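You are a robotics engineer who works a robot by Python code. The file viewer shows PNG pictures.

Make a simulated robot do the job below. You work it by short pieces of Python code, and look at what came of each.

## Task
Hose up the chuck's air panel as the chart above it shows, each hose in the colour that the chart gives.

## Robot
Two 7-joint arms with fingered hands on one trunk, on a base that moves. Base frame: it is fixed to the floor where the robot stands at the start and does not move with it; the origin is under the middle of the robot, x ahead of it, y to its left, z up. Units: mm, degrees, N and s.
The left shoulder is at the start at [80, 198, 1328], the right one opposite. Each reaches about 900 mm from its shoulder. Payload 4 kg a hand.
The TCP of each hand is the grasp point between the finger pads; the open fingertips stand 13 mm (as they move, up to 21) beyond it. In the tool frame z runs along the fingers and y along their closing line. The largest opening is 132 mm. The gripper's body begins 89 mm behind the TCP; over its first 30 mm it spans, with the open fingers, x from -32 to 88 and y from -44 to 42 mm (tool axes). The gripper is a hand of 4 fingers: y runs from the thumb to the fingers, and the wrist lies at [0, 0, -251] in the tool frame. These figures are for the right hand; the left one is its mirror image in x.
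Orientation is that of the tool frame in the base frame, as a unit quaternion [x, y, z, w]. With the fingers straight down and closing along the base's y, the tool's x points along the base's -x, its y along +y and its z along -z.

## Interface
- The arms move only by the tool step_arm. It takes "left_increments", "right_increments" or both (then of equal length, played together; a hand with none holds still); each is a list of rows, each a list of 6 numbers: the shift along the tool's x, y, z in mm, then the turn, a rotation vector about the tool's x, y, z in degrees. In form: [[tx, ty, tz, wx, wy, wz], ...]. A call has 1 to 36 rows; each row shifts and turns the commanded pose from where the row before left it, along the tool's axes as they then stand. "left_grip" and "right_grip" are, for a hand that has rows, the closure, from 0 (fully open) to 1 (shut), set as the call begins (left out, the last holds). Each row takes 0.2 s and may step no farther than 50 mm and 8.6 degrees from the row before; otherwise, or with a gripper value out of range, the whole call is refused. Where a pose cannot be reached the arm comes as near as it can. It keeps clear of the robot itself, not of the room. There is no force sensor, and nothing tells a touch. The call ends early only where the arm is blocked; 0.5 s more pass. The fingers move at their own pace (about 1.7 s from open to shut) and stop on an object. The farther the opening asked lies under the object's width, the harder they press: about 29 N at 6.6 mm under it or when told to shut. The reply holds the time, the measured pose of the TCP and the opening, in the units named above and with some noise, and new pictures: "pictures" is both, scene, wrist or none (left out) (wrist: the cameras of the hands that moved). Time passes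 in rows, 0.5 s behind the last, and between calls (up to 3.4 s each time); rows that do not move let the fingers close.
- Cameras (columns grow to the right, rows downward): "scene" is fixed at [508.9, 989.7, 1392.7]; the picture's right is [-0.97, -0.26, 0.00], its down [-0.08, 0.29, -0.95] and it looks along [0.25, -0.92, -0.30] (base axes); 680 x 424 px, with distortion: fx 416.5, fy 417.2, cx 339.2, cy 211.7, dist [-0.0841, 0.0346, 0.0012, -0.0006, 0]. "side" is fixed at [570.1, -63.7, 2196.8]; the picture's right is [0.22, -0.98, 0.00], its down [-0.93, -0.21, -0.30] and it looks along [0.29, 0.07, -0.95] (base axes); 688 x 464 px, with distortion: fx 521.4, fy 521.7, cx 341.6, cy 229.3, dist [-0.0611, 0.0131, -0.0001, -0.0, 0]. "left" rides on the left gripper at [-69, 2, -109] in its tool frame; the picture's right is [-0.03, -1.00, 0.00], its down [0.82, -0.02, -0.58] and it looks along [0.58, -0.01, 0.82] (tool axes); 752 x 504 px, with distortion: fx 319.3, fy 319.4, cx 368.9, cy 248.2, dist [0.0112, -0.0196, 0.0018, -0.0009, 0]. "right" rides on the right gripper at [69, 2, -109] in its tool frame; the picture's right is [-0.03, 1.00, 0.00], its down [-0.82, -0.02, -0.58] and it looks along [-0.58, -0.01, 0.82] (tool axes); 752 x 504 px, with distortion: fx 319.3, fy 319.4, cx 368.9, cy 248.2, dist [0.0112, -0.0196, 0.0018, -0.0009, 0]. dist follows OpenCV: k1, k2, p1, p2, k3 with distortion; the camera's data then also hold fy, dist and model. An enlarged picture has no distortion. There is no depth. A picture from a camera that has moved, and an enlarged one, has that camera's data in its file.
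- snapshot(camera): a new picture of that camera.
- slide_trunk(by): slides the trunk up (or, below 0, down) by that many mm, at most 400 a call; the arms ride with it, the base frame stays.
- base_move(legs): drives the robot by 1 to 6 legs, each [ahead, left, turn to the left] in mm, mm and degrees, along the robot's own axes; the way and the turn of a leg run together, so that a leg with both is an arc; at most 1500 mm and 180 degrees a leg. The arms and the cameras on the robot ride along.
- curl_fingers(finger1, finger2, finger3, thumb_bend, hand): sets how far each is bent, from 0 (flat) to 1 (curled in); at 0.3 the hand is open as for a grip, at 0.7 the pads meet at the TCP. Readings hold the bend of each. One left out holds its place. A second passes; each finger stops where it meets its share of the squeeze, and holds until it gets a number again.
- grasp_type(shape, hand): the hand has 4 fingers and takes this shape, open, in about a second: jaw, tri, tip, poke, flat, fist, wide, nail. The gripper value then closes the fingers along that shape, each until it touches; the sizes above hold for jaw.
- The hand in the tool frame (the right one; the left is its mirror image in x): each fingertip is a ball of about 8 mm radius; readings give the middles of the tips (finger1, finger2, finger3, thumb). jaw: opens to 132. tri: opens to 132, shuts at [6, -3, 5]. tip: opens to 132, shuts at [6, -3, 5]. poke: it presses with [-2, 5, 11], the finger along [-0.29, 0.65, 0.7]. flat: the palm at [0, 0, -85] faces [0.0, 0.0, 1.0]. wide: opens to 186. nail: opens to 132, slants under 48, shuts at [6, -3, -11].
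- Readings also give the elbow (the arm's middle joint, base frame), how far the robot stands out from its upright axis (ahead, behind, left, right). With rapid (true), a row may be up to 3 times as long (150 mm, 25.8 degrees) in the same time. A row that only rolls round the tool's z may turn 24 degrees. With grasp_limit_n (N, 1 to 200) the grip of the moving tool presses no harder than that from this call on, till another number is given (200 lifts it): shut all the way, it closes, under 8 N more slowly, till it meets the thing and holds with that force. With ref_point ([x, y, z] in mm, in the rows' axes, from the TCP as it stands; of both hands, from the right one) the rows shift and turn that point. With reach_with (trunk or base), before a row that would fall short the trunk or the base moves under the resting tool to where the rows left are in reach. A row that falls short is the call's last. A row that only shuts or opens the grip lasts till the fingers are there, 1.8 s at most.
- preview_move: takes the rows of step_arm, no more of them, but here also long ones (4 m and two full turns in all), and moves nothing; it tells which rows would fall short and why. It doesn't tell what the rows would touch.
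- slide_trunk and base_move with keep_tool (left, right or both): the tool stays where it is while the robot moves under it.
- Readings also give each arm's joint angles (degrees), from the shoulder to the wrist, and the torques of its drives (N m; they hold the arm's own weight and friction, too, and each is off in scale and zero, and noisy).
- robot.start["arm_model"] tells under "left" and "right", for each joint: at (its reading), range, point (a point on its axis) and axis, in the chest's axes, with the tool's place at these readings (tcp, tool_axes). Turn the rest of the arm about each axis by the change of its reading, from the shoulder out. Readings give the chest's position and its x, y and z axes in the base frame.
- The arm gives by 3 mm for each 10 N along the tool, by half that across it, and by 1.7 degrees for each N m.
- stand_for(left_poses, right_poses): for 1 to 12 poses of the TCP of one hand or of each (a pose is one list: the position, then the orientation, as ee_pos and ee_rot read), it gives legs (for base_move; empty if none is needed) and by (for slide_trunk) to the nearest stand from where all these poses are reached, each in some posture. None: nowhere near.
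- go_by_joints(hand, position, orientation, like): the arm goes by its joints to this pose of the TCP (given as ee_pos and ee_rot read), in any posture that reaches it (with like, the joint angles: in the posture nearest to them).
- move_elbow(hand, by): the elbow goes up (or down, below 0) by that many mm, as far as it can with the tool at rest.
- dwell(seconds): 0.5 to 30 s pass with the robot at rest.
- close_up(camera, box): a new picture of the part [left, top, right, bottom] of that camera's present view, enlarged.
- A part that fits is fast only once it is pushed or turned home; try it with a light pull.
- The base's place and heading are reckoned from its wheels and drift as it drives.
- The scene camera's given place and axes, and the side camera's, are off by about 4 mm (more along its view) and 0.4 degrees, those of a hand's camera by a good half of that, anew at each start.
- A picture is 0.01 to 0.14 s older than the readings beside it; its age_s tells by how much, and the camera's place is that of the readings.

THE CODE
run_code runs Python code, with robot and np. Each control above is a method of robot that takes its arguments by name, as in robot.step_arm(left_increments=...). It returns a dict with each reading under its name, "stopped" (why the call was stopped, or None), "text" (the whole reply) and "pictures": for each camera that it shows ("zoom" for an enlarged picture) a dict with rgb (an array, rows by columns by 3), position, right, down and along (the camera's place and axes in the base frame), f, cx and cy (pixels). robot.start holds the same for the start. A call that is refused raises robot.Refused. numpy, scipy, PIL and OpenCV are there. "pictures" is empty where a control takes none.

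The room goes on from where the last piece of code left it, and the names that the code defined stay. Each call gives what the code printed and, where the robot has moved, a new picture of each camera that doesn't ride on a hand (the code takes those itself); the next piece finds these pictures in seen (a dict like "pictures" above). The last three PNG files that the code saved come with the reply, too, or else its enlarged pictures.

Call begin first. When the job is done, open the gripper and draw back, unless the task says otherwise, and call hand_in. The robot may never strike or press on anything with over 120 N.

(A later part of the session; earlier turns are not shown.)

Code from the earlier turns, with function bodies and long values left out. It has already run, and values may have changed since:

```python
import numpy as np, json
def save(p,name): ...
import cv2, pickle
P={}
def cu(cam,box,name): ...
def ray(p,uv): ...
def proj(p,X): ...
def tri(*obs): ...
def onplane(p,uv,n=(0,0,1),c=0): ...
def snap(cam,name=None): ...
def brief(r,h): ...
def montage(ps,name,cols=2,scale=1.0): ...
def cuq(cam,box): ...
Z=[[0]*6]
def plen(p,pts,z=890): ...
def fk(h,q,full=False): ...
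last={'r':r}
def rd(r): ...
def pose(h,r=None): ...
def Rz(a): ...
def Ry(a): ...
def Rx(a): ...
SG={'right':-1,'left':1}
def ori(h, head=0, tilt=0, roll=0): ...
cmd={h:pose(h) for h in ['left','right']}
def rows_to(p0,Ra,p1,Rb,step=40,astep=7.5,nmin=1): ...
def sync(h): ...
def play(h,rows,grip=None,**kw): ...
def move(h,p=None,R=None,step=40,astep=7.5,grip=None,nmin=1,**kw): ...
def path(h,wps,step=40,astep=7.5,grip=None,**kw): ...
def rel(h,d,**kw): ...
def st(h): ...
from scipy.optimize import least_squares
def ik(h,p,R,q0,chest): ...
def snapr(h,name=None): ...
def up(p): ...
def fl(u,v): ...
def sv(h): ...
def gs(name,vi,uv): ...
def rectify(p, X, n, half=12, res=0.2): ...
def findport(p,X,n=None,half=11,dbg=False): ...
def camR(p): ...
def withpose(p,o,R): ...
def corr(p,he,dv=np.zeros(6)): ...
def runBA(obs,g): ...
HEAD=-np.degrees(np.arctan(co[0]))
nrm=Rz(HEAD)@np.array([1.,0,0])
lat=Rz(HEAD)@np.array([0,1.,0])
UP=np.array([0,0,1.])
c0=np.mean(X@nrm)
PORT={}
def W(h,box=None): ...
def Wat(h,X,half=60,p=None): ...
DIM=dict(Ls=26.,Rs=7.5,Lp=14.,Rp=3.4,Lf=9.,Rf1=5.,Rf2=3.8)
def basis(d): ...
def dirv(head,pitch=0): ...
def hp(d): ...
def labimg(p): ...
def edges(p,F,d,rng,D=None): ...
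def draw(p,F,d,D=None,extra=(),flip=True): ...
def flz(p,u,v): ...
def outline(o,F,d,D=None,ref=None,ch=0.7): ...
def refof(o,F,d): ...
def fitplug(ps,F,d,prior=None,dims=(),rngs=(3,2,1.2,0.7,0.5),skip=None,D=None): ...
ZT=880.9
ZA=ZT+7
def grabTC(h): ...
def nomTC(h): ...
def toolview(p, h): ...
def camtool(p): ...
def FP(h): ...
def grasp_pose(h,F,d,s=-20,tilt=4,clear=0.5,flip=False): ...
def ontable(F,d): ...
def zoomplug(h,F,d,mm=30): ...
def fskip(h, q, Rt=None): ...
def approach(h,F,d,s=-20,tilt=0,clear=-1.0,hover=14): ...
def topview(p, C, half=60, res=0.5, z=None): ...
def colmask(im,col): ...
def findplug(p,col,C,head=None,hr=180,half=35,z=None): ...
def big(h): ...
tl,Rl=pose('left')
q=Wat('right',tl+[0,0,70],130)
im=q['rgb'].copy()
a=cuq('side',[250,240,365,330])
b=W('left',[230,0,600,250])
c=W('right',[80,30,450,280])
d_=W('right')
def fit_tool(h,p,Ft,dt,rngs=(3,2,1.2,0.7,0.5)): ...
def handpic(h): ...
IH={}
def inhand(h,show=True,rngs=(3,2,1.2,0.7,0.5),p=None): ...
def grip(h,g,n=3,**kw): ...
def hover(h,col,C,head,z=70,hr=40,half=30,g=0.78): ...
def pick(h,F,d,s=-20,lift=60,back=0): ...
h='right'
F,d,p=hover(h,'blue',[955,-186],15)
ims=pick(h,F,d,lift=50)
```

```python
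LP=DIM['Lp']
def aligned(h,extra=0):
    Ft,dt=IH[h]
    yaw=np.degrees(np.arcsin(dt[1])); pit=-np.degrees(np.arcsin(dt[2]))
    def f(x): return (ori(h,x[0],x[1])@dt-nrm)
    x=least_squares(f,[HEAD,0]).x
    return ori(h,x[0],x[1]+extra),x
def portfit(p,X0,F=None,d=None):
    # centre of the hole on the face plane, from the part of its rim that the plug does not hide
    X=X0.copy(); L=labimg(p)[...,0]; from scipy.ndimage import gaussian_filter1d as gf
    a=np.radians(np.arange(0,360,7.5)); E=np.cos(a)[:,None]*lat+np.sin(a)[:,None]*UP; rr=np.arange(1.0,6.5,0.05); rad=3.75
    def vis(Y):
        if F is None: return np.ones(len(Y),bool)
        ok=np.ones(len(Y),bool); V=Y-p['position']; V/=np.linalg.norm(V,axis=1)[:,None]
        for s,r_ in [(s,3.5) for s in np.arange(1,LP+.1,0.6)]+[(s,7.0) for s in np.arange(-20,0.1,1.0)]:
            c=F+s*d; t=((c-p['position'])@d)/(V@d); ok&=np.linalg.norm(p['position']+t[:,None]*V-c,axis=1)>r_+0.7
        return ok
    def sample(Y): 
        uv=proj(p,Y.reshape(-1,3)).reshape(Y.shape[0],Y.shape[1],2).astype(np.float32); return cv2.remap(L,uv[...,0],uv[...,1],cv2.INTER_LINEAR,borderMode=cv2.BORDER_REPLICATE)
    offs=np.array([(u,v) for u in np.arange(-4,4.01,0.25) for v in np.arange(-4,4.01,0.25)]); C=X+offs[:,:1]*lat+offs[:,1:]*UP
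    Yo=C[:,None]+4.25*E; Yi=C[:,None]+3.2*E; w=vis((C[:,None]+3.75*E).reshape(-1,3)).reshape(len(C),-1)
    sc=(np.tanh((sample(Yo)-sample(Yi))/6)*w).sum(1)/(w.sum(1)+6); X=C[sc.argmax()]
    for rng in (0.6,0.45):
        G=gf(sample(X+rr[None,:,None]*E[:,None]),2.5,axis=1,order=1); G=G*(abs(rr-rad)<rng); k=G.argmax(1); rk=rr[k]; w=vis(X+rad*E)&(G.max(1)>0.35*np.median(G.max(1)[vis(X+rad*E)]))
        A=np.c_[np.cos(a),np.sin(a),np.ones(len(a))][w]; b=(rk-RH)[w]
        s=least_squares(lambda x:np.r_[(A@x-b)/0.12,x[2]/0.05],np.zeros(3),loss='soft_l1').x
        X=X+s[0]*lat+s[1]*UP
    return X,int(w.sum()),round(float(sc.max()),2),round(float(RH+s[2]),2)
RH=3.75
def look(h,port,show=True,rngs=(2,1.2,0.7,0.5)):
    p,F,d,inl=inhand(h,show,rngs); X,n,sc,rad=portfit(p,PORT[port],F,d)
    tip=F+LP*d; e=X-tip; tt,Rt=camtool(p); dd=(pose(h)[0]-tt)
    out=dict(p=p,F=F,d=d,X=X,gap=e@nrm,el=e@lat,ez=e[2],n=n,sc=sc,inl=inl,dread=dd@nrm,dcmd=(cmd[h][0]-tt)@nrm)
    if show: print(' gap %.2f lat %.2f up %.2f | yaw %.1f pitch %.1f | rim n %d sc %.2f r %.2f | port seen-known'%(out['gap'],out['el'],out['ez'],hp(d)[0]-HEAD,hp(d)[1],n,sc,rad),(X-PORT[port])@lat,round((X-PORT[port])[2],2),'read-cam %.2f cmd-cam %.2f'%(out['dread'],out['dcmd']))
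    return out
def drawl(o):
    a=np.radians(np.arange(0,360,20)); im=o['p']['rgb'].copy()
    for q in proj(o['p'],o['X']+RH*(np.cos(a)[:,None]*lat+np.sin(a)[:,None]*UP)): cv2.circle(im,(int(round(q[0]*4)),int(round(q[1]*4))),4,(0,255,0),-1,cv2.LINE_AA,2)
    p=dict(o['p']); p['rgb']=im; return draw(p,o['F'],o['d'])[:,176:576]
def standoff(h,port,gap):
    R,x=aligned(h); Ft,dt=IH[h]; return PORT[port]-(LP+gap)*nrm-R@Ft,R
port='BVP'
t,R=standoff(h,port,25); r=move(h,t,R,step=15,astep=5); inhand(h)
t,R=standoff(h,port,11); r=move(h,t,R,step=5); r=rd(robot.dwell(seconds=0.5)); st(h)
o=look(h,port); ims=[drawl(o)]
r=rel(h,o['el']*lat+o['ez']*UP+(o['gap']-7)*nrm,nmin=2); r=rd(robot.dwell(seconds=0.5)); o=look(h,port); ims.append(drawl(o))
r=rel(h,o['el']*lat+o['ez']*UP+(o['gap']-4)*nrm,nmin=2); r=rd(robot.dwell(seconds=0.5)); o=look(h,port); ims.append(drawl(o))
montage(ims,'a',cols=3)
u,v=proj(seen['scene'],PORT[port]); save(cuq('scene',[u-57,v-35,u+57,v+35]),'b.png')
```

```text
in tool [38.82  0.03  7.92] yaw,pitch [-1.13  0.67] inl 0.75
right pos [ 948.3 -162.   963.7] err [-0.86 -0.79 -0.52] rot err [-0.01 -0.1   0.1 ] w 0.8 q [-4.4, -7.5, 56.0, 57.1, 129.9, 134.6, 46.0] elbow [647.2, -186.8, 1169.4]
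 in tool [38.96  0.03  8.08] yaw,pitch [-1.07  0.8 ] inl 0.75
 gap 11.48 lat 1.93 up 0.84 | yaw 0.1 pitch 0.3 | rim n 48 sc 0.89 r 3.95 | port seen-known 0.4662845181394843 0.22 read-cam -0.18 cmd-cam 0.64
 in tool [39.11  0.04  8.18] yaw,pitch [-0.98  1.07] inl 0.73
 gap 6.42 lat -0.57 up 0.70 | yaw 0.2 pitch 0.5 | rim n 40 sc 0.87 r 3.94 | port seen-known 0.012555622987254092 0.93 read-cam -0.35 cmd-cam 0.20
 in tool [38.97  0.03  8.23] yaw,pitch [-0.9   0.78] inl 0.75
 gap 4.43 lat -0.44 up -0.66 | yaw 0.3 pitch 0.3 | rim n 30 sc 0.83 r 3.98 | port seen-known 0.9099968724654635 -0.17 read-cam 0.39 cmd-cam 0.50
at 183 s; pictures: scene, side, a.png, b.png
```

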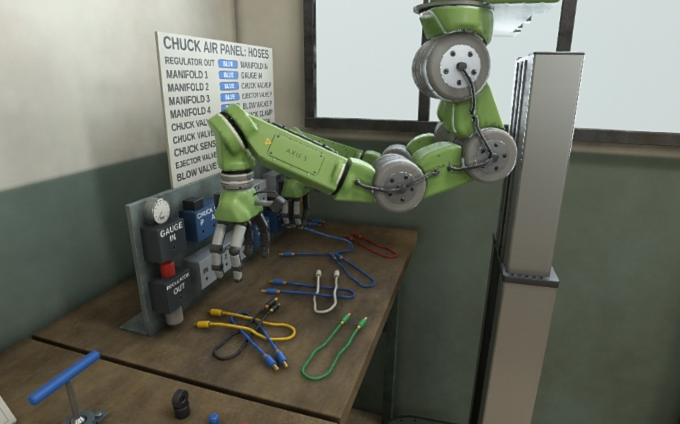

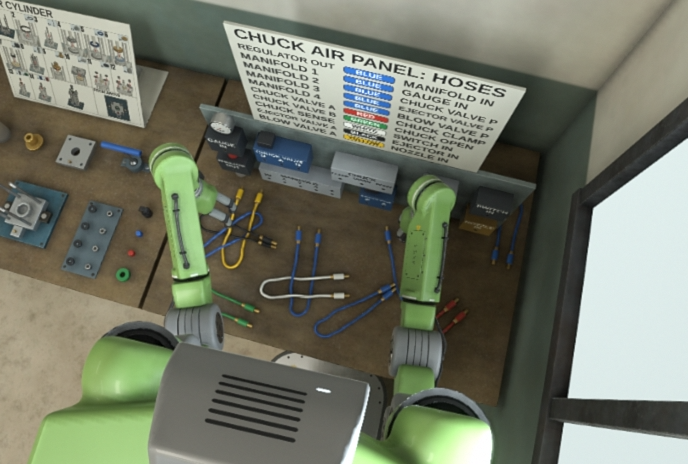

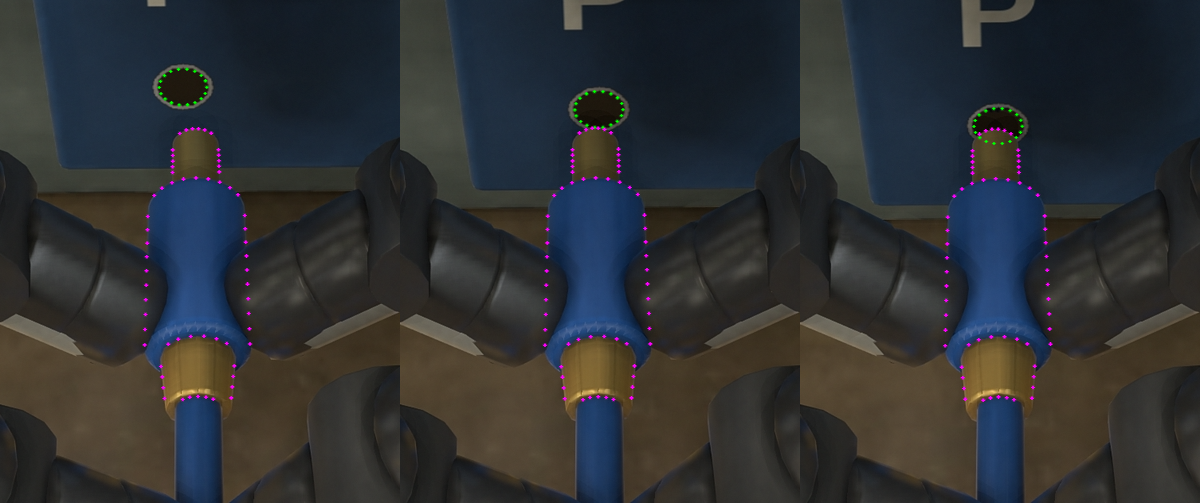

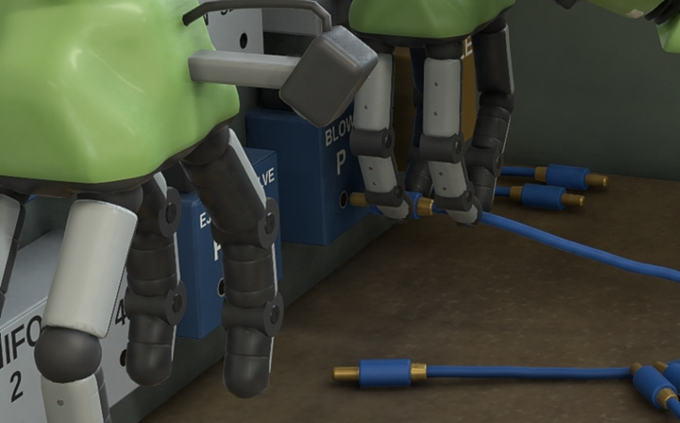

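```python
RH=3.96
r=rel(h,-0.4*lat-0.25*UP+3*nrm,nmin=2); r=rel(h,7*nrm,nmin=4); r=rd(robot.dwell(seconds=0.5)); st(h)
def chk(h,port,show=True,rngs=(2,1.2,0.7,0.5)):
    p,F,d,inl=inhand(h,show,rngs); e=PORT[port]-F
    if show: print(' sleeve gap %.2f lat %.2f up %.2f | yaw %.1f pitch %.1f'%(e@nrm,e@lat,e[2],hp(d)[0]-HEAD,hp(d)[1]),'read-cmd',(pose(h)[0]-cmd[h][0])@nrm)
    return dict(p=p,F=F,d=d,X=PORT[port],gap=e@nrm,inl=inl)
o=chk(h,port); ims=[drawl(o)]; print(r['right_joint torques'])
def tiltto(h,t_new,adv=0,nmin=3):
    # turn about the plug's front while going ahead by adv
    p0,R=cmd[h]; Ft,dt=IH[h]; piv=Ft-10*dt; c=p0+R@piv
    f=R@np.array([SG[h],0,0]); hd,t0=hp(f); R1=ori(h,hd,t_new)
    return move(h,c+adv*nrm-R1@piv,R1,nmin=nmin,step=3,astep=2)
r=tiltto(h,3.5,4); r=rd(robot.dwell(seconds=0.5)); o=chk(h,port); ims.append(drawl(o)); print(r['right_joint torques'])
r=tiltto(h,6,4); r=rd(robot.dwell(seconds=0.5)); o=chk(h,port); ims.append(drawl(o)); print(r['right_joint torques'])
montage(ims,'a',cols=3)
u,v=proj(seen['scene'],PORT[port]); save(cuq('scene',[u-57,v-50,u+57,v+21]),'b.png')
```

```text
right pos [ 961.6 -160.6  964.7] err [-4.48  0.45 -0.81] rot err [-0.01 -0.1   0.1 ] w 0.8 q [-4.4, -3.0, 53.7, 54.3, 130.6, 133.7, 46.6] elbow [664.8, -185.8, 1171.0]
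 in tool [37.11  0.06  8.2 ] yaw,pitch [-0.71 -3.32] inl 0.55
 sleeve gap 11.78 lat 0.30 up -0.06 | yaw 0.4 pitch -4.1 read-cmd -4.500450041401362
[0.92, 13.67, 13.11, 7.46, -0.1, -0.53, 0.02]
 in tool [38.64 -0.32  9.4 ] yaw,pitch [-1.61 -1.91] inl 0.56
 sleeve gap 5.06 lat -0.20 up 0.65 | yaw -0.5 pitch 1.4 read-cmd -1.9735410374018225
[0.6, 13.89, 13.51, 8.07, 0.04, -0.7, 0.0]
 in tool [38.41 -0.04  9.62] yaw,pitch [-0.98 -2.62] inl 0.58
 sleeve gap 4.16 lat -0.94 up 1.01 | yaw 0.1 pitch 2.7 read-cmd -4.018201455608808
[1.15, 15.53, 14.43, 8.72, -0.23, -1.52, 0.02]
at 188 s; pictures: scene, side, a.png, b.png
```

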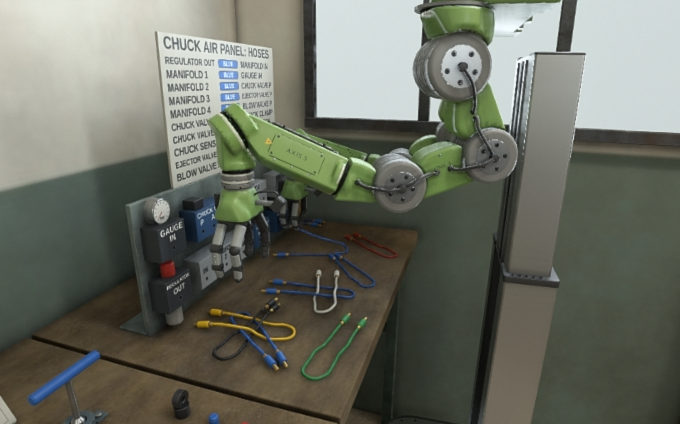

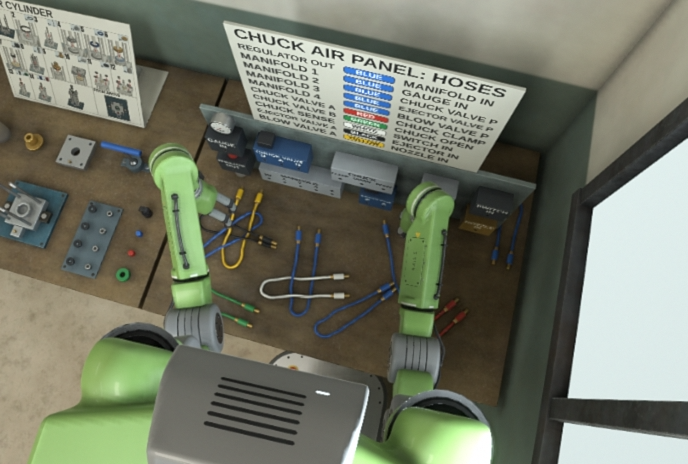

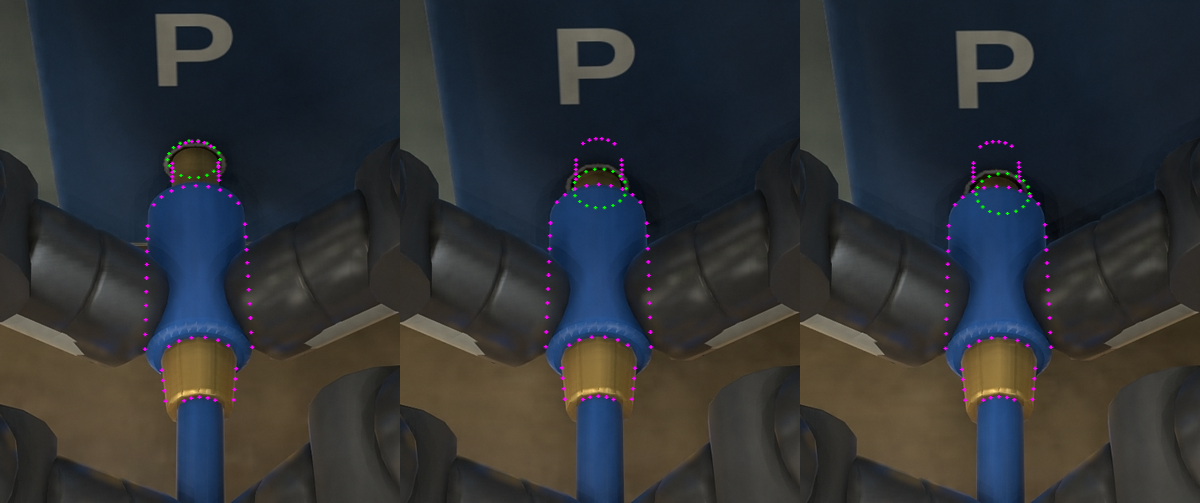

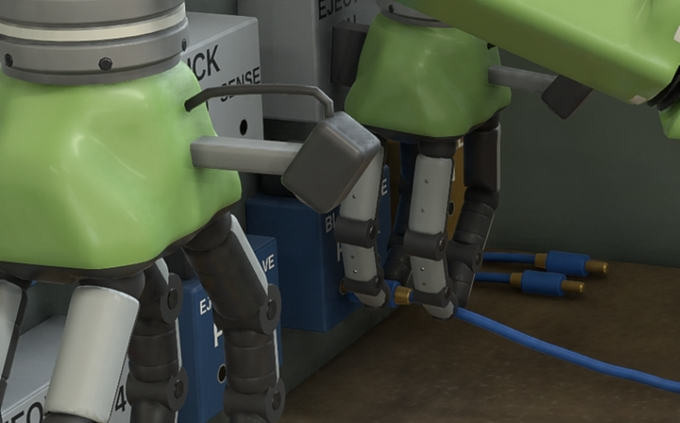

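```python
_fskip=fskip
def fskip(h,q,Rt=None):
    s0=_fskip(h,q)
    def sk(p,X,T):
        b=s0(p,X,T)|((X@nrm>c0-1.5)&(X[:,2]>ZT+30))
        return b
    return sk
ims=[]
o=chk(h,port)
for i in range(3):
    r=rel(h,2*nrm,nmin=2); r=rd(robot.dwell(seconds=0.5)); o=chk(h,port); ims.append(drawl(o)); print(r['right_joint torques'],r['right_fingertips']); st(h)
montage(ims,'a',cols=3)
u,v=proj(seen['scene'],PORT[port]); save(cuq('scene',[u-57,v-50,u+57,v+21]),'b.png')
```

```text
in tool [38.2  -0.03  9.4 ] yaw,pitch [-0.98 -2.75] inl 0.5
 sleeve gap 4.38 lat -0.94 up 0.81 | yaw 0.1 pitch 2.6 read-cmd -4.018201455608808
 in tool [38.33 -0.11  9.32] yaw,pitch [-1.18 -2.01] inl 0.5
 sleeve gap 3.19 lat -0.89 up 1.14 | yaw -0.3 pitch 3.2 read-cmd -5.998977731913771
[1.15, 16.54, 14.73, 8.97, -0.25, -1.96, 0.0] [[18.5, 6.9, 5.6], [-17.9, 10.7, 5.0], [-18.2, -11.1, 3.8], [17.7, -6.9, 4.9]]
right pos [ 969.3 -160.9  960. ] err [-5.98  0.6  -2.24] rot err [-0.13  0.73 -0.14] w 0.8 q [-4.7, -6.3, 51.3, 61.4, 134.8, 126.3, 51.7] elbow [643.0, -188.1, 1159.9]
 in tool [38.09 -0.1   9.47] yaw,pitch [-1.16 -2.64] inl 0.5
 sleeve gap 3.12 lat -0.75 up 0.46 | yaw -0.1 pitch 2.4 read-cmd -6.277167922487885
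[1.31, 18.25, 15.75, 9.78, -0.35, -2.58, -0.01] [[17.5, 7.1, 6.2], [-17.9, 10.7, 5.0], [-18.2, -11.1, 3.8], [17.7, -6.9, 4.9]]
right pos [ 971.  -161.4  959. ] err [-6.27  0.2  -3.24] rot err [-0.13  0.84 -0.14] w 0.8 q [-4.6, -5.7, 51.1, 60.9, 134.8, 126.3, 51.7] elbow [645.2, -185.7, 1161.2]
 in tool [37.65 -0.15  9.27] yaw,pitch [-1.15 -3.54] inl 0.5
 sleeve gap 0.46 lat -0.45 up 1.53 | yaw -0.2 pitch 1.8 read-cmd -5.756259191192279
[1.06, 16.65, 14.74, 8.98, -0.19, -2.07, -0.01] [[17.5, 7.1, 6.2], [-17.9, 10.7, 5.0], [-18.2, -11.1, 3.8], [17.7, -6.9, 4.9]]
right pos [ 973.5 -161.9  961.1] err [-5.77 -0.21 -1.14] rot err [ 0.1   0.61 -0.13] w 0.8 q [-4.6, -5.1, 50.7, 60.6, 135.0, 125.9, 52.0] elbow [648.6, -186.7, 1159.8]
at 191 s; pictures: scene, side, a.png, b.png
```

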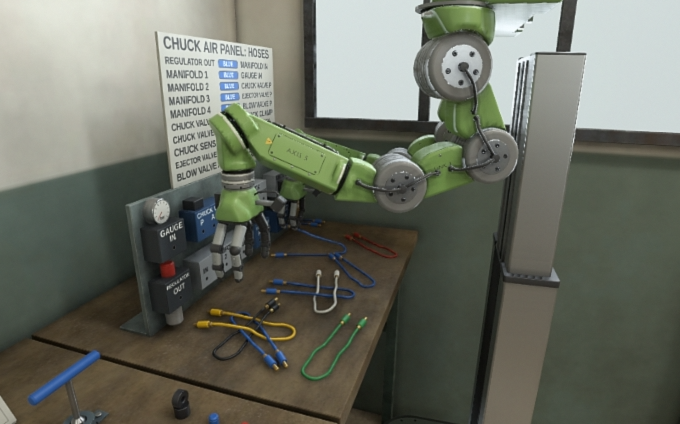

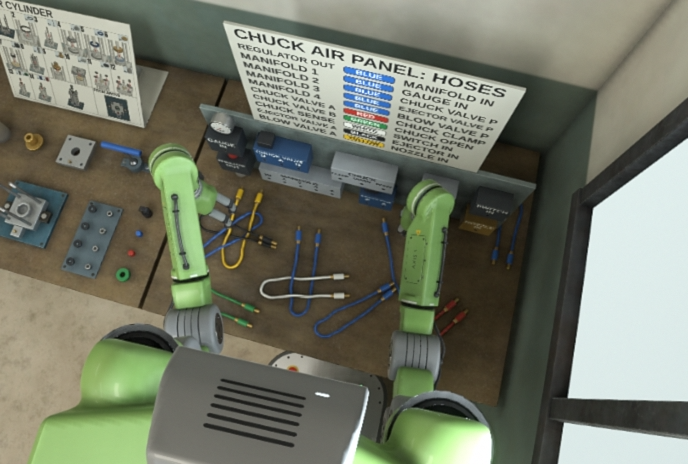

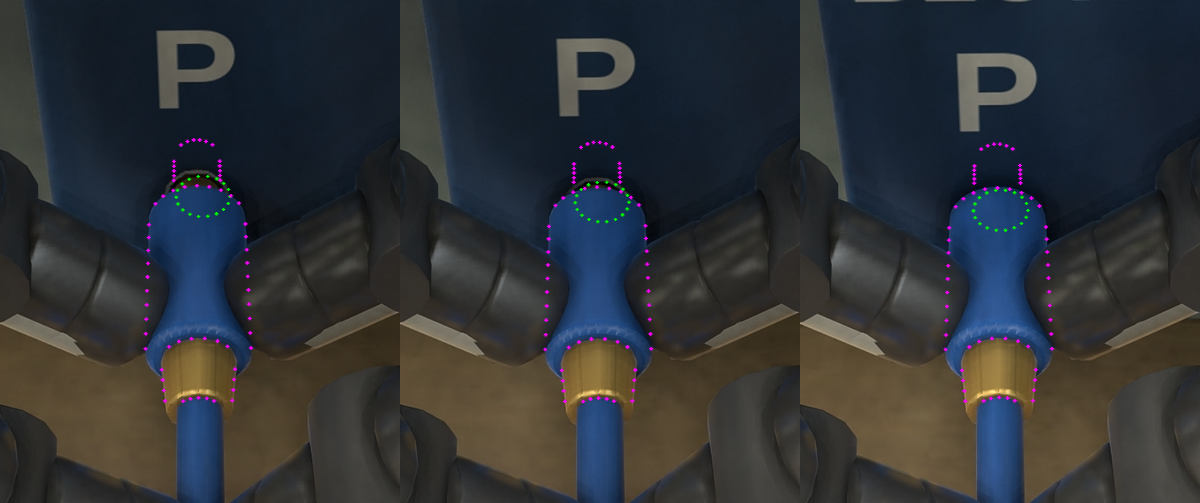

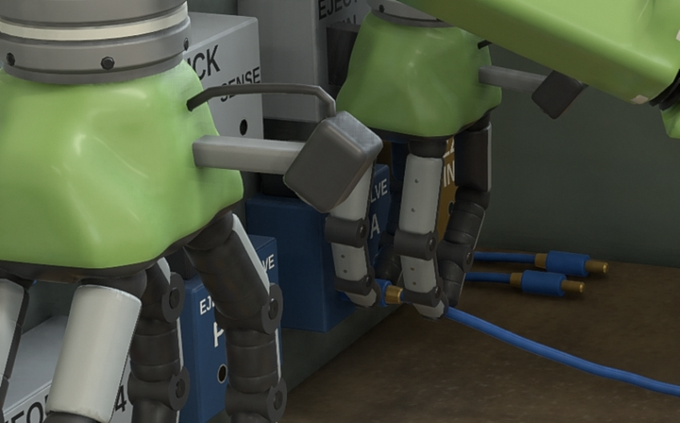

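```python
r=tiltto(h,7,1.5); r=rd(robot.dwell(seconds=0.5)); o=chk(h,port); ims=[drawl(o)]; print(r['right_joint torques'])
r=tiltto(h,6,-7.0); r=rd(robot.dwell(seconds=0.5)); o=chk(h,port); print(r['right_joint torques'])
r=rel(h,-3*nrm,nmin=3); r=rd(robot.dwell(seconds=0.5)); o=chk(h,port); ims.append(drawl(o)); print(r['right_joint torques'])
r=rel(h,3*nrm,nmin=2)
r=grip(h,0.80,4); print(r['right_fingertips'])
F,d=o['F'],o['d']
r=path(h,[(cmd[h][0]-12*nrm+3*UP,None,6),(cmd[h][0]-25*nrm+40*UP,None,12)])
p=zoomplug(h,PORT[port],nrm); F,d,info=fitplug([p],PORT[port]-0.3*nrm,nrm,skip=fskip(h,None)); e=PORT[port]-F; print('gap',e@nrm,e@lat,e[2],np.array(hp(d)),info['inl'])
ims.append(draw(p,F,d)[:,176:576]); montage(ims,'a',cols=3)
u,v=proj(seen['scene'],PORT[port]); save(cuq('scene',[u-57,v-40,u+57,v+31]),'b.png')
```

```text
in tool [36.49 -0.35 10.37] yaw,pitch [-1.42 -7.96] inl 0.34
 sleeve gap 0.41 lat 0.48 up 2.12 | yaw -0.3 pitch -1.4 read-cmd -6.142879858326886
[0.5, 17.79, 15.16, 9.28, 0.05, -2.33, -0.05]
 in tool [37.49 -0.24 10.73] yaw,pitch [-1.16 -6.71] inl 0.33
 sleeve gap 0.81 lat -0.71 up 1.70 | yaw -0.3 pitch -0.7 read-cmd -1.1107121007047676
[0.16, 10.26, 11.7, 6.64, 0.21, 0.41, -0.01]
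 in tool [39.64 -0.6  14.09] yaw,pitch [-1.41 -3.06] inl 0.3
 sleeve gap -0.60 lat 1.05 up 2.32 | yaw -0.4 pitch 3.5 read-cmd 1.42781043385068
[0.74, 7.08, 9.05, 4.33, -0.04, 0.89, 0.01]
[[17.9, 20.9, 5.3], [-18.0, 21.7, 4.8], [-18.6, -20.2, 4.4], [18.1, -20.6, 4.6]]
gap -1.736439760202762 0.40499062073535186 1.4261311699443695 [-2.54 -0.49] 0.58
at 200 s; pictures: scene, side, a.png, b.png
```

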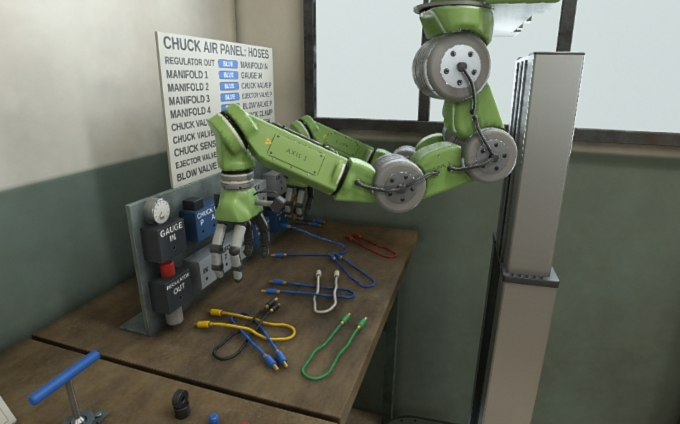

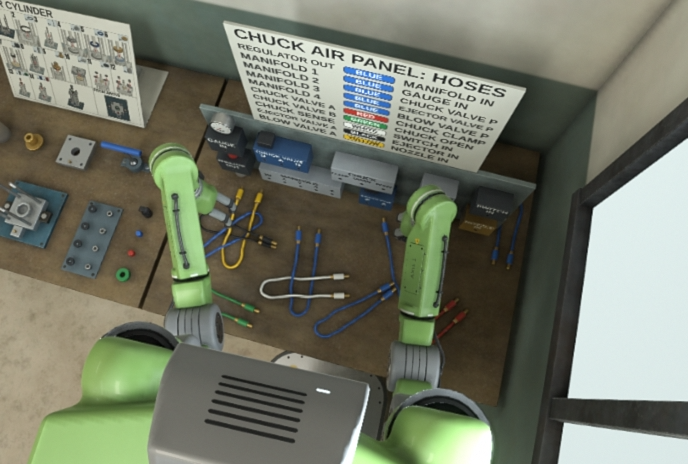

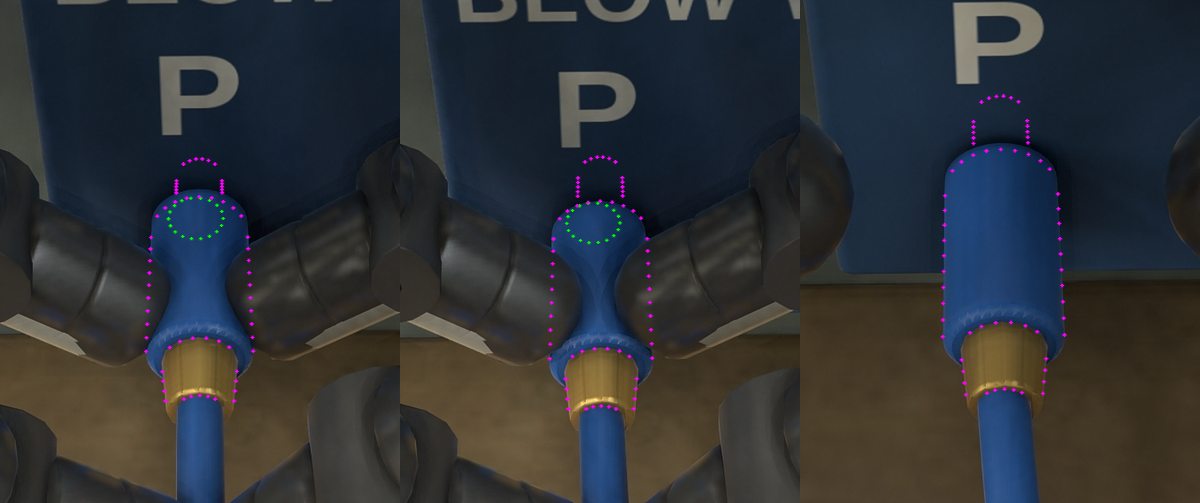

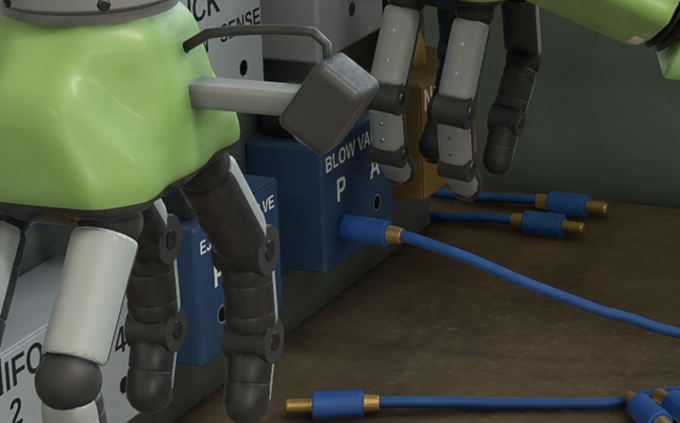

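```python
def fskip(h,q,Rt=None):
    s0=_fskip(h,q)
    def sk(p,X,T):
        pin=np.array([t in('p','pt') for t in T])
        return s0(p,X,T)|(pin&(X@nrm>c0-0.8)&(X[:,2]>ZT+30))
    return sk
def shifted(p,dv):
    q=dict(p); q['position']=p['position']+dv; return q
def settle(): return rd(robot.dwell(seconds=0.5))
BI={'left':[],'right':[]}
def look(h,port,show=True,contact=False):
    p,F,d,inl=inhand(h,False,(2,1.2,0.7,0.5)); tt,Rt=camtool(p)
    if contact: sh=(c0+0.8-(F+LP*d)@nrm)
    else:
        BI[h].append((cmd[h][0]-0.5*(tt+pose(h)[0]))@nrm); sh=(cmd[h][0]-tt)@nrm-np.mean(BI[h][-4:])
    p=shifted(p,sh*nrm); F=F+sh*nrm
    X,n,sc,rad=portfit(p,PORT[port]+np.array([0,0,-sh]),F,d); e=X-(F+LP*d)
    out=dict(p=p,F=F,d=d,X=X,gap=e@nrm,el=e@lat,ez=e[2],n=n,sc=sc,inl=inl)
    if show: print(' look gap %.1f lat %.2f up %.2f | yaw %.1f pitch %.1f | rim %d sc %.2f inl %.2f'%(out['gap'],out['el'],out['ez'],hp(d)[0]-HEAD,hp(d)[1],n,sc,inl),IH[h][0]*[SG[h],1,1])
    return out
def chk(h,port,show=True):
    p,F,d,inl=inhand(h,False,(2,1.2,0.7,0.5)); tt,_=camtool(p); e=PORT[port]-F
    gap=e@nrm-0.5*(pose(h)[0]-tt)@nrm; give=(cmd[h][0]-0.5*(tt+pose(h)[0]))@nrm-np.mean(BI[h][-4:])
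    # gap from the line of sight, with the sleeve known to be at the port's height
    v=F-p['position']; gap2=c0-(p['position']+v*(PORT[port][2]-p['position'][2])/v[2])@nrm
    if show: print(' chk gap %.1f (%.1f) lat %.1f up %.1f | pitch %.1f give %.1f J6 %.2f inl %.2f'%(gap,gap2,e@lat,e[2],hp(d)[1],give,last['r'][h+'_joint torques'][5],inl))
    return dict(p=p,F=F,d=d,X=PORT[port],gap=gap,gap2=gap2,give=give,inl=inl)
def held(h):
    t=np.array(last['r'][h+'_fingertips']); return t[1,1]-t[2,1]>18.5
AIM=0.35
def align(h,port,via=True):
    ims=[]; BI[h]=[]
    if via:
        t,R=standoff(h,port,28); r=move(h,t,R,step=18,astep=6); settle(); inhand(h)
        if not held(h): raise RuntimeError('plug lost')
    t,R=standoff(h,port,12); r=move(h,t,R,step=5); settle(); o=look(h,port)
    if o['inl']<0.45 or o['sc']<0.6: montage([drawl(o)],'a'); raise RuntimeError('poor look')
    for i,gp in enumerate([8,5.5,4.5,4.5,4.5]):
        k=0.9 if i==0 else 0.7
        r=rel(h,k*o['el']*lat+k*(o['ez']+AIM)*UP+(o['gap']-gp)*nrm,nmin=2); settle(); o=look(h,port)
        if o['inl']<0.45 or o['sc']<0.55: montage([drawl(o)],'a'); raise RuntimeError('poor look')
        if i>=1 and abs(o['el'])<0.45 and abs(o['ez']+AIM)<0.45: break
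    return o
def enter(h,port,o):
    ims=[drawl(o)]
    r=path(h,[(cmd[h][0]+0.6*o['el']*lat+0.6*(o['ez']+AIM)*UP+(o['gap']-1.5)*nrm,None,2),(cmd[h][0]+0.6*o['el']*lat+0.6*(o['ez']+AIM)*UP+(o['gap']+5)*nrm,None,2)]); settle()
    for k in range(5):
        c=chk(h,port)
        if c['gap']<10.2: return True,c,ims
        o=look(h,port,contact=True); ims.append(drawl(o))
        e=np.array([o['el'],o['ez']]); e=e/max(np.linalg.norm(e),1e-6)*np.clip(np.linalg.norm(e)*1.2,0.7,1.6)
        p1=cmd[h][0]+e[0]*lat+e[1]*UP
        r=path(h,[(cmd[h][0]-5.5*nrm,None,3),(p1-5.5*nrm,None,3),(p1,None,2)]); settle()
    return False,c,ims
def home(h,port,c,tilt=None):
    f=cmd[h][1]@np.array([SG[h],0,0]); t0=hp(f)[1]
    if tilt is None: tilt=7.5 if (PORT[port][2]<1000 and port!='M3') or port=='GAUGE' else t0+2
    g0=c['gap']-c['give']; tilt=max(tilt,t0)   # gap that the aim stands for
    tiltto(h,t0+0.55*(tilt-t0),g0-3.5,nmin=3); tiltto(h,tilt,5.5,nmin=3); rel(h,5.5*nrm,nmin=3); over=7.5; settle(); c=chk(h,port)
    while (c['gap']>1.0 or over<8) and over<13.5:
        rel(h,2*nrm,nmin=2); over+=2; settle(); c=chk(h,port)
        if c['gap']<1.0: break
    rel(h,-(c['give']+2.5)*nrm,nmin=5); settle(); print(' pull:',end=''); c=chk(h,port); rel(h,2.0*nrm,nmin=2)
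    return c
def letgo(h,port):
    grip(h,0.80,4)
    path(h,[(cmd[h][0]-12*nrm+3*UP,None,6),(cmd[h][0]-25*nrm+35*UP,None,12)])
    p=zoomplug(h,PORT[port],nrm)
    pr=lambda F,d:[(F-PORT[port])@lat/0.7,(F-PORT[port])[2]/0.5,d[2]/0.02]
    F,d,info=fitplug([p],PORT[port]-0.3*nrm,nrm,pr,skip=fskip(h,None)); e=PORT[port]-F; print(' after: gap %.1f lat %.1f up %.1f'%(e@nrm,e@lat,e[2]),info['inl'])
    return up(p)[:,176:576]
DONE={'BVP':'blue'}
def plugin(h,port,col,via=True):
    o=align(h,port,via); ok,c,ims=enter(h,port,o)
    if not ok: montage(ims,'a',cols=4,scale=0.7); raise RuntimeError('did not enter')
    c=home(h,port,c); ims.append(drawl(c))
    if c['gap']>1.8: montage(ims,'a',cols=4,scale=0.7); raise RuntimeError('not home')
    ims.append(letgo(h,port)); DONE[port]=col
    return ims
r=move('right',cmd['right'][0]+[-30,0,50],ori('right',0,0))
F,d,p=hover('right','blue',[945,-130],20,z=110,half=40)
montage([up(p)],'a',cols=1)
```

```text
found [964.38 -96.21 887.9 ] 24 score 0.54
at 202 s; pictures: scene, side, a.png
```

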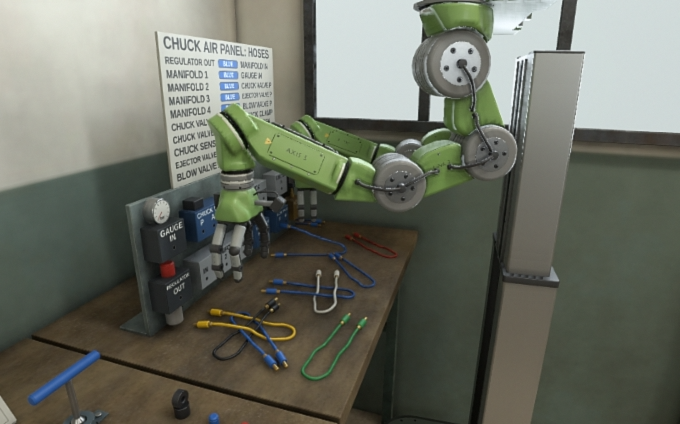

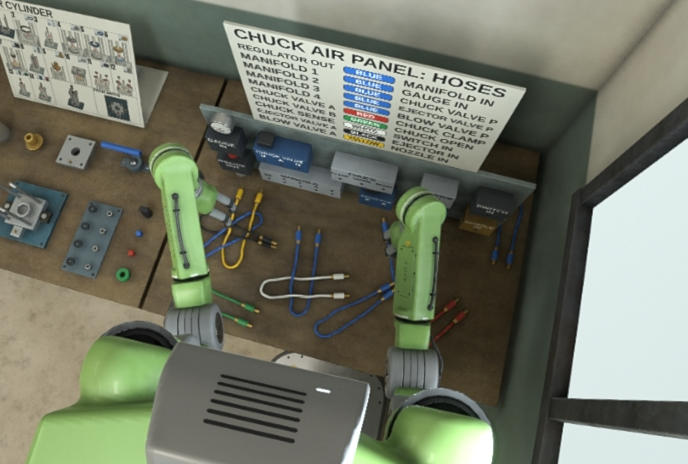

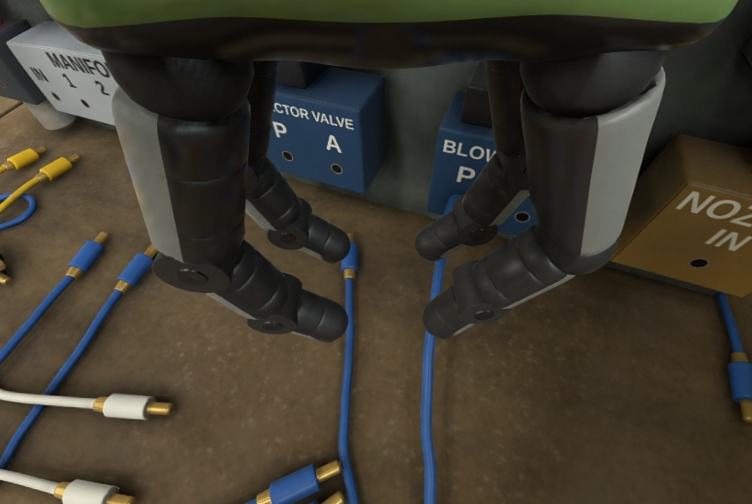

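```python
tight=lambda F,d:[(F[2]-ZA)/0.01,d[2]/0.001]
for nm,C,hd,ref in [('b',[925,88],5,[931.9,87.9]),('c',[945,-175],27,[953.6,-166.7])]:
    F,d,sc=findplug(P[nm],'blue',C,hd,20,20); F,d,info=fitplug([P[nm]],F,d,tight,rngs=(2,1.2,.7)); print(F,hp(d)[0],sc,'ref-side',np.array(ref)-F[:2])
def handpts(h):
    pts=[(35,y,z) for y in(-30,30) for z in(-89,-138)]+[(sx*26,y,z) for sx in(1,-1) for y in(-44,44) for z in(-89,-130)]+[(48.5,y,z) for y in(-7,7) for z in(-104,-135)]
    pts+=[(sx*28,sy*y,z) for sx in(1,-1) for sy in (1,-1) for y,z in[(52,-40),(38,-8),(20,8)]]+[(-88,y,-109) for y in(-14,14)]+[(-35,y,-100) for y in(-30,30)]
    return np.array(pts,float)*[SG[h],1,1]
def clearance(h,t,R): return c0-((t+handpts(h)@R.T)@nrm).max()
r=move('right',[900,-100,1000],ori('right',20,0),grip=0.6)
p=W('right'); F,d,sc=findplug(p,'blue',[985,-100],20,40,30); print(F,hp(d),sc)
print('clear',clearance('right',*grasp_pose('right',F,d,-20,0,-1)))
montage([up(p)],'a',cols=1)
```

```text
[937.06 110.73 887.9 ] -0.19962870738274582 0.5892521977424622 ref-side [ -5.16 -22.83]
[ 972.07 -165.21  887.9 ] 28.16078450274863 1.466970579047976 ref-side [-18.47  -1.49]
[1001.22  -82.55  887.9 ] (np.float64(20.0), np.float64(0.0)) 1.6415266178761554
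clear 2.260059698530654
at 203 s; pictures: scene, side, a.png
```

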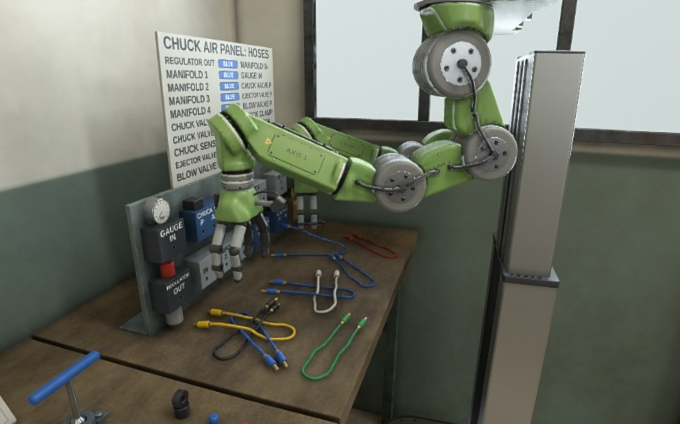

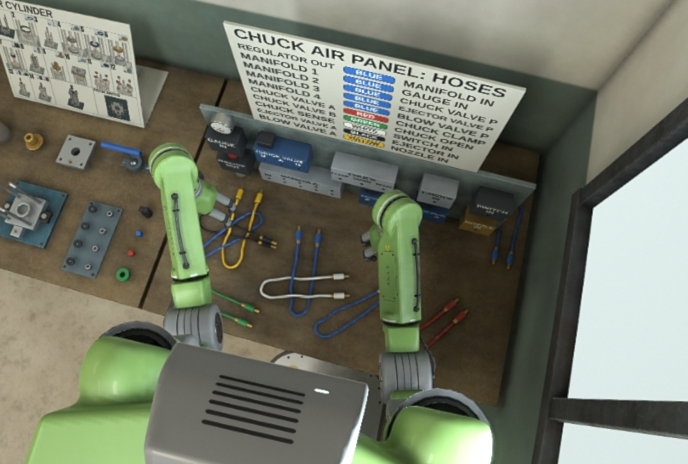

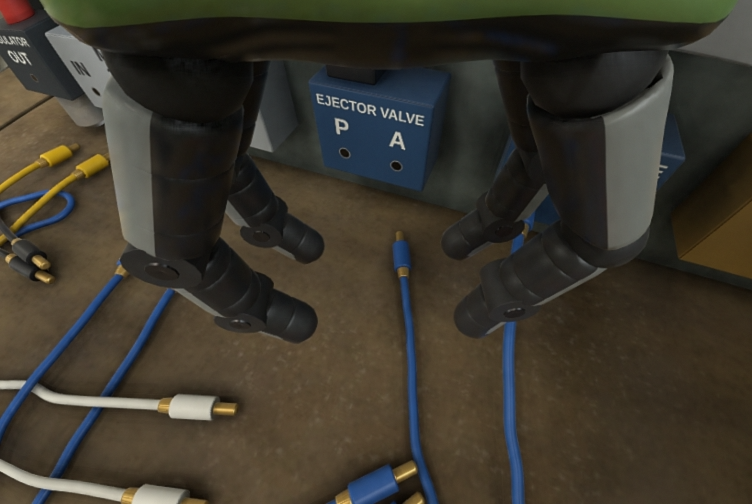

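```python
def pick(h,F,d,s=-20.5,lift=65,back=0,g=0.78,hov=16):
    t,R=grasp_pose(h,F,d,s,0,-1.0); cl=clearance(h,t,R)
    if cl<1.5: raise RuntimeError('too near the panel %.1f'%cl)
    bk=max(0,12-cl)*nrm
    r=move(h,np.r_[(t-bk)[:2],max(cmd[h][0][2],t[2]+hov)],R,step=30,grip=g); r=move(h,t+[0,0,hov]-bk,R,step=25); settle()
    p=zoomplug(h,F,d); F,d,info=fitplug([p],F,d,ontable,skip=fskip(h,None)); tt,Rt=camtool(p); print(' plug',F,np.array(hp(d)),'inl',info['inl'])
    im0=draw(p,F,d)[:,176:576]
    if info['inl']<0.6: montage([im0],'a'); raise RuntimeError('poor plug fit')
    t,R=grasp_pose(h,F,d,s,0,-1.0); t[2]+=np.clip(F[2]-ZA,-1,1)
    r=path(h,[(cmd[h][0]+np.r_[(t-tt)[:2],-2],R),(cmd[h][0]+t-tt,R,6)])
    IH[h]=(R.T@(F-t)+[0,0,1.5],R.T@d)
    r=grip(h,1.0,5); inhand(h)
    back=max(back,max(0,30-cl)); p0=cmd[h][0]
    r=path(h,[(p0+[0,0,12],None,4),(p0+[0,0,22]-back*nrm,None,8),(p0+[0,0,lift]-back*nrm,None,10)])
    IH[h]=(IH[h][0]+[SG[h]*1.0,0,1.5],IH[h][1]); r=rd(robot.dwell(seconds=1.5)); p,F,d,inl=inhand(h)
    ims=[im0,draw(p,F,d)[:,176:576]]
    if not held(h) or inl<0.45: montage(ims,'a'); raise RuntimeError('not held well')
    return ims
h='right'
ims=pick(h,F,d,lift=70,back=25)
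t,R=standoff(h,'M4',28); r=move(h,t,R,step=12,astep=4); inhand(h); st(h)
montage(ims,'a',cols=4,scale=0.7)
```

```text
plug [1001.98  -83.28  887.85] [24.38 -0.63] inl 0.11
Traceback (most recent call last):
  File "code35", line 20, in <module>
    ims=pick(h,F,d,lift=70,back=25)
  File "code35", line 8, in pick
    if info['inl']<0.6: montage([im0],'a'); raise RuntimeError('poor plug fit')
                                            ^^^^^^^^^^^^^^^^^^^^^^^^^^^^^^^^^^^
RuntimeError: poor plug fit
at 206 s; pictures: scene, side, a.png
```

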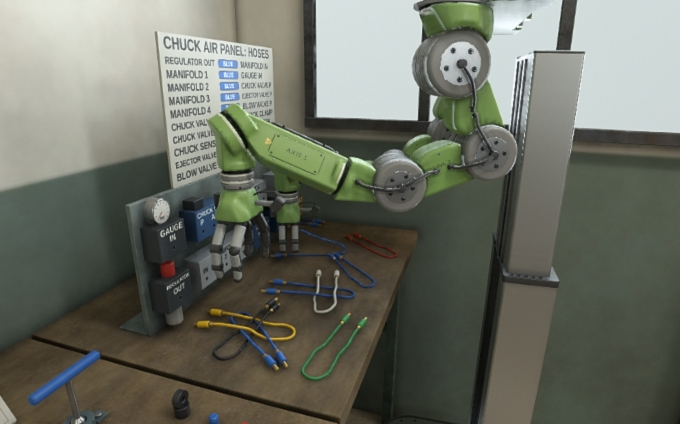

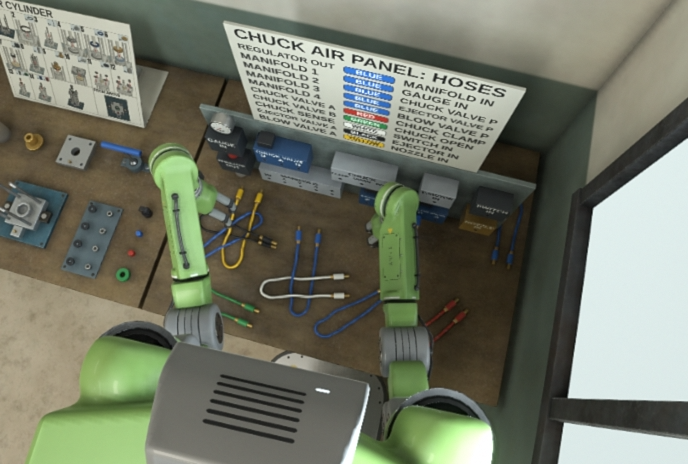

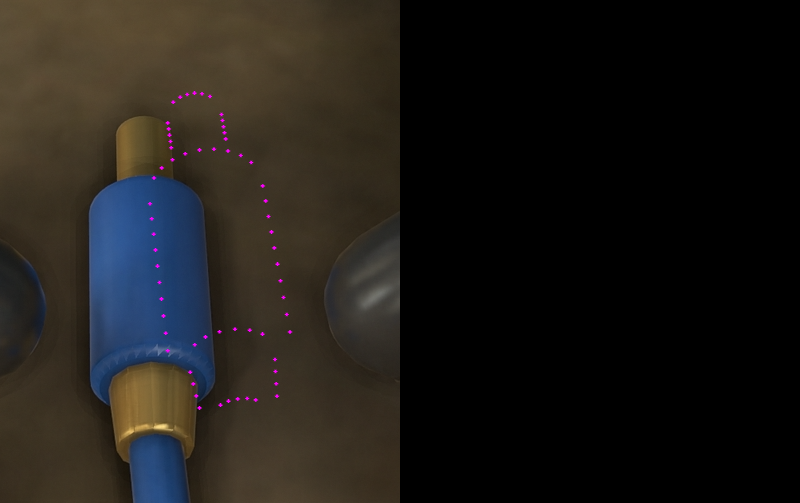

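```python
def locate(h,col,F,d,half=14,hr=25):
    p=zoomplug(h,F,d,mm=36); F,d,sc=findplug(p,col,F-13*d,hp(d)[0],hr,half); best=None
    for ds in (0,-2.5,-5):
        F1,d1,info=fitplug([p],F+ds*d,d,ontable,skip=fskip(h,None))
        if best is None or info['inl']>best[2]: best=(F1,d1,info['inl'])
        if best[2]>0.85: break
    return p,*best
def pick(h,col,F,d,s=-20.5,lift=65,back=0,g=0.78,hov=16,go=True):
    t,R=grasp_pose(h,F,d,s,0,-1.0); cl=clearance(h,t,R)
    bk=max(0,12-cl)*nrm
    if go:
        r=move(h,np.r_[(t-bk)[:2],max(cmd[h][0][2],t[2]+hov)],R,step=30,grip=g); r=move(h,t+[0,0,hov]-bk,R,step=25); settle()
    p,F,d,inl=locate(h,col,F,d); tt,Rt=camtool(p); print(' plug',F,np.array(hp(d)),'inl',inl)
    im0=draw(p,F,d)[:,176:576]
    if inl<0.6: montage([im0],'a',cols=1); raise RuntimeError('poor plug fit')
    t,R=grasp_pose(h,F,d,s,0,-1.0); t[2]+=np.clip(F[2]-ZA,-1,1); cl=clearance(h,t,R)
    if cl<1.5: raise RuntimeError('too near the panel %.1f'%cl)
    r=path(h,[(cmd[h][0]+np.r_[(t-tt)[:2],0],R),(cmd[h][0]+t-tt,R,6)])
    IH[h]=(R.T@(F-t)+[0,0,1.5],R.T@d)
    r=grip(h,1.0,5); inhand(h)
    back=max(back,max(0,30-cl)); p0=cmd[h][0]
    r=path(h,[(p0+[0,0,12],None,4),(p0+[0,0,22]-back*nrm,None,8),(p0+[0,0,lift]-back*nrm,None,10)])
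    IH[h]=(IH[h][0]+[SG[h]*1.0,0,1.5],IH[h][1]); r=rd(robot.dwell(seconds=1.5)); p,F,d,inl=inhand(h)
    ims=[im0,draw(p,F,d)[:,176:576]]
    if not held(h) or inl<0.45: montage(ims,'a'); raise RuntimeError('not held well')
    return ims
ims=pick(h,'blue',F,d,lift=70,back=25,go=False)
t,R=standoff(h,'M4',28); r=move(h,t,R,step=12,astep=4); inhand(h); st(h)
montage(ims,'a',cols=4,scale=0.7)
```

```text
plug [995.6  -77.86 888.1 ] [20.98 -0.3 ] inl 1.0
 in tool [38.2   0.1   8.52] yaw,pitch [-1.32 -0.13] inl 0.78
 in tool [39.37 -0.33 11.54] yaw,pitch [-1.22 -1.8 ] inl 0.77
 in tool [38.85 -0.61 11.3 ] yaw,pitch [-2.42 -2.38] inl 0.75
right pos [942.4  66.8 964.7] err [ 0.43  0.25 -1.44] rot err [0.02 0.08 0.24] w 1.4 q [-32.3, 11.3, 38.7, 54.2, 132.7, 128.8, 77.2] elbow [674.2, -98.7, 1177.9]
at 218 s; pictures: scene, side, a.png
```

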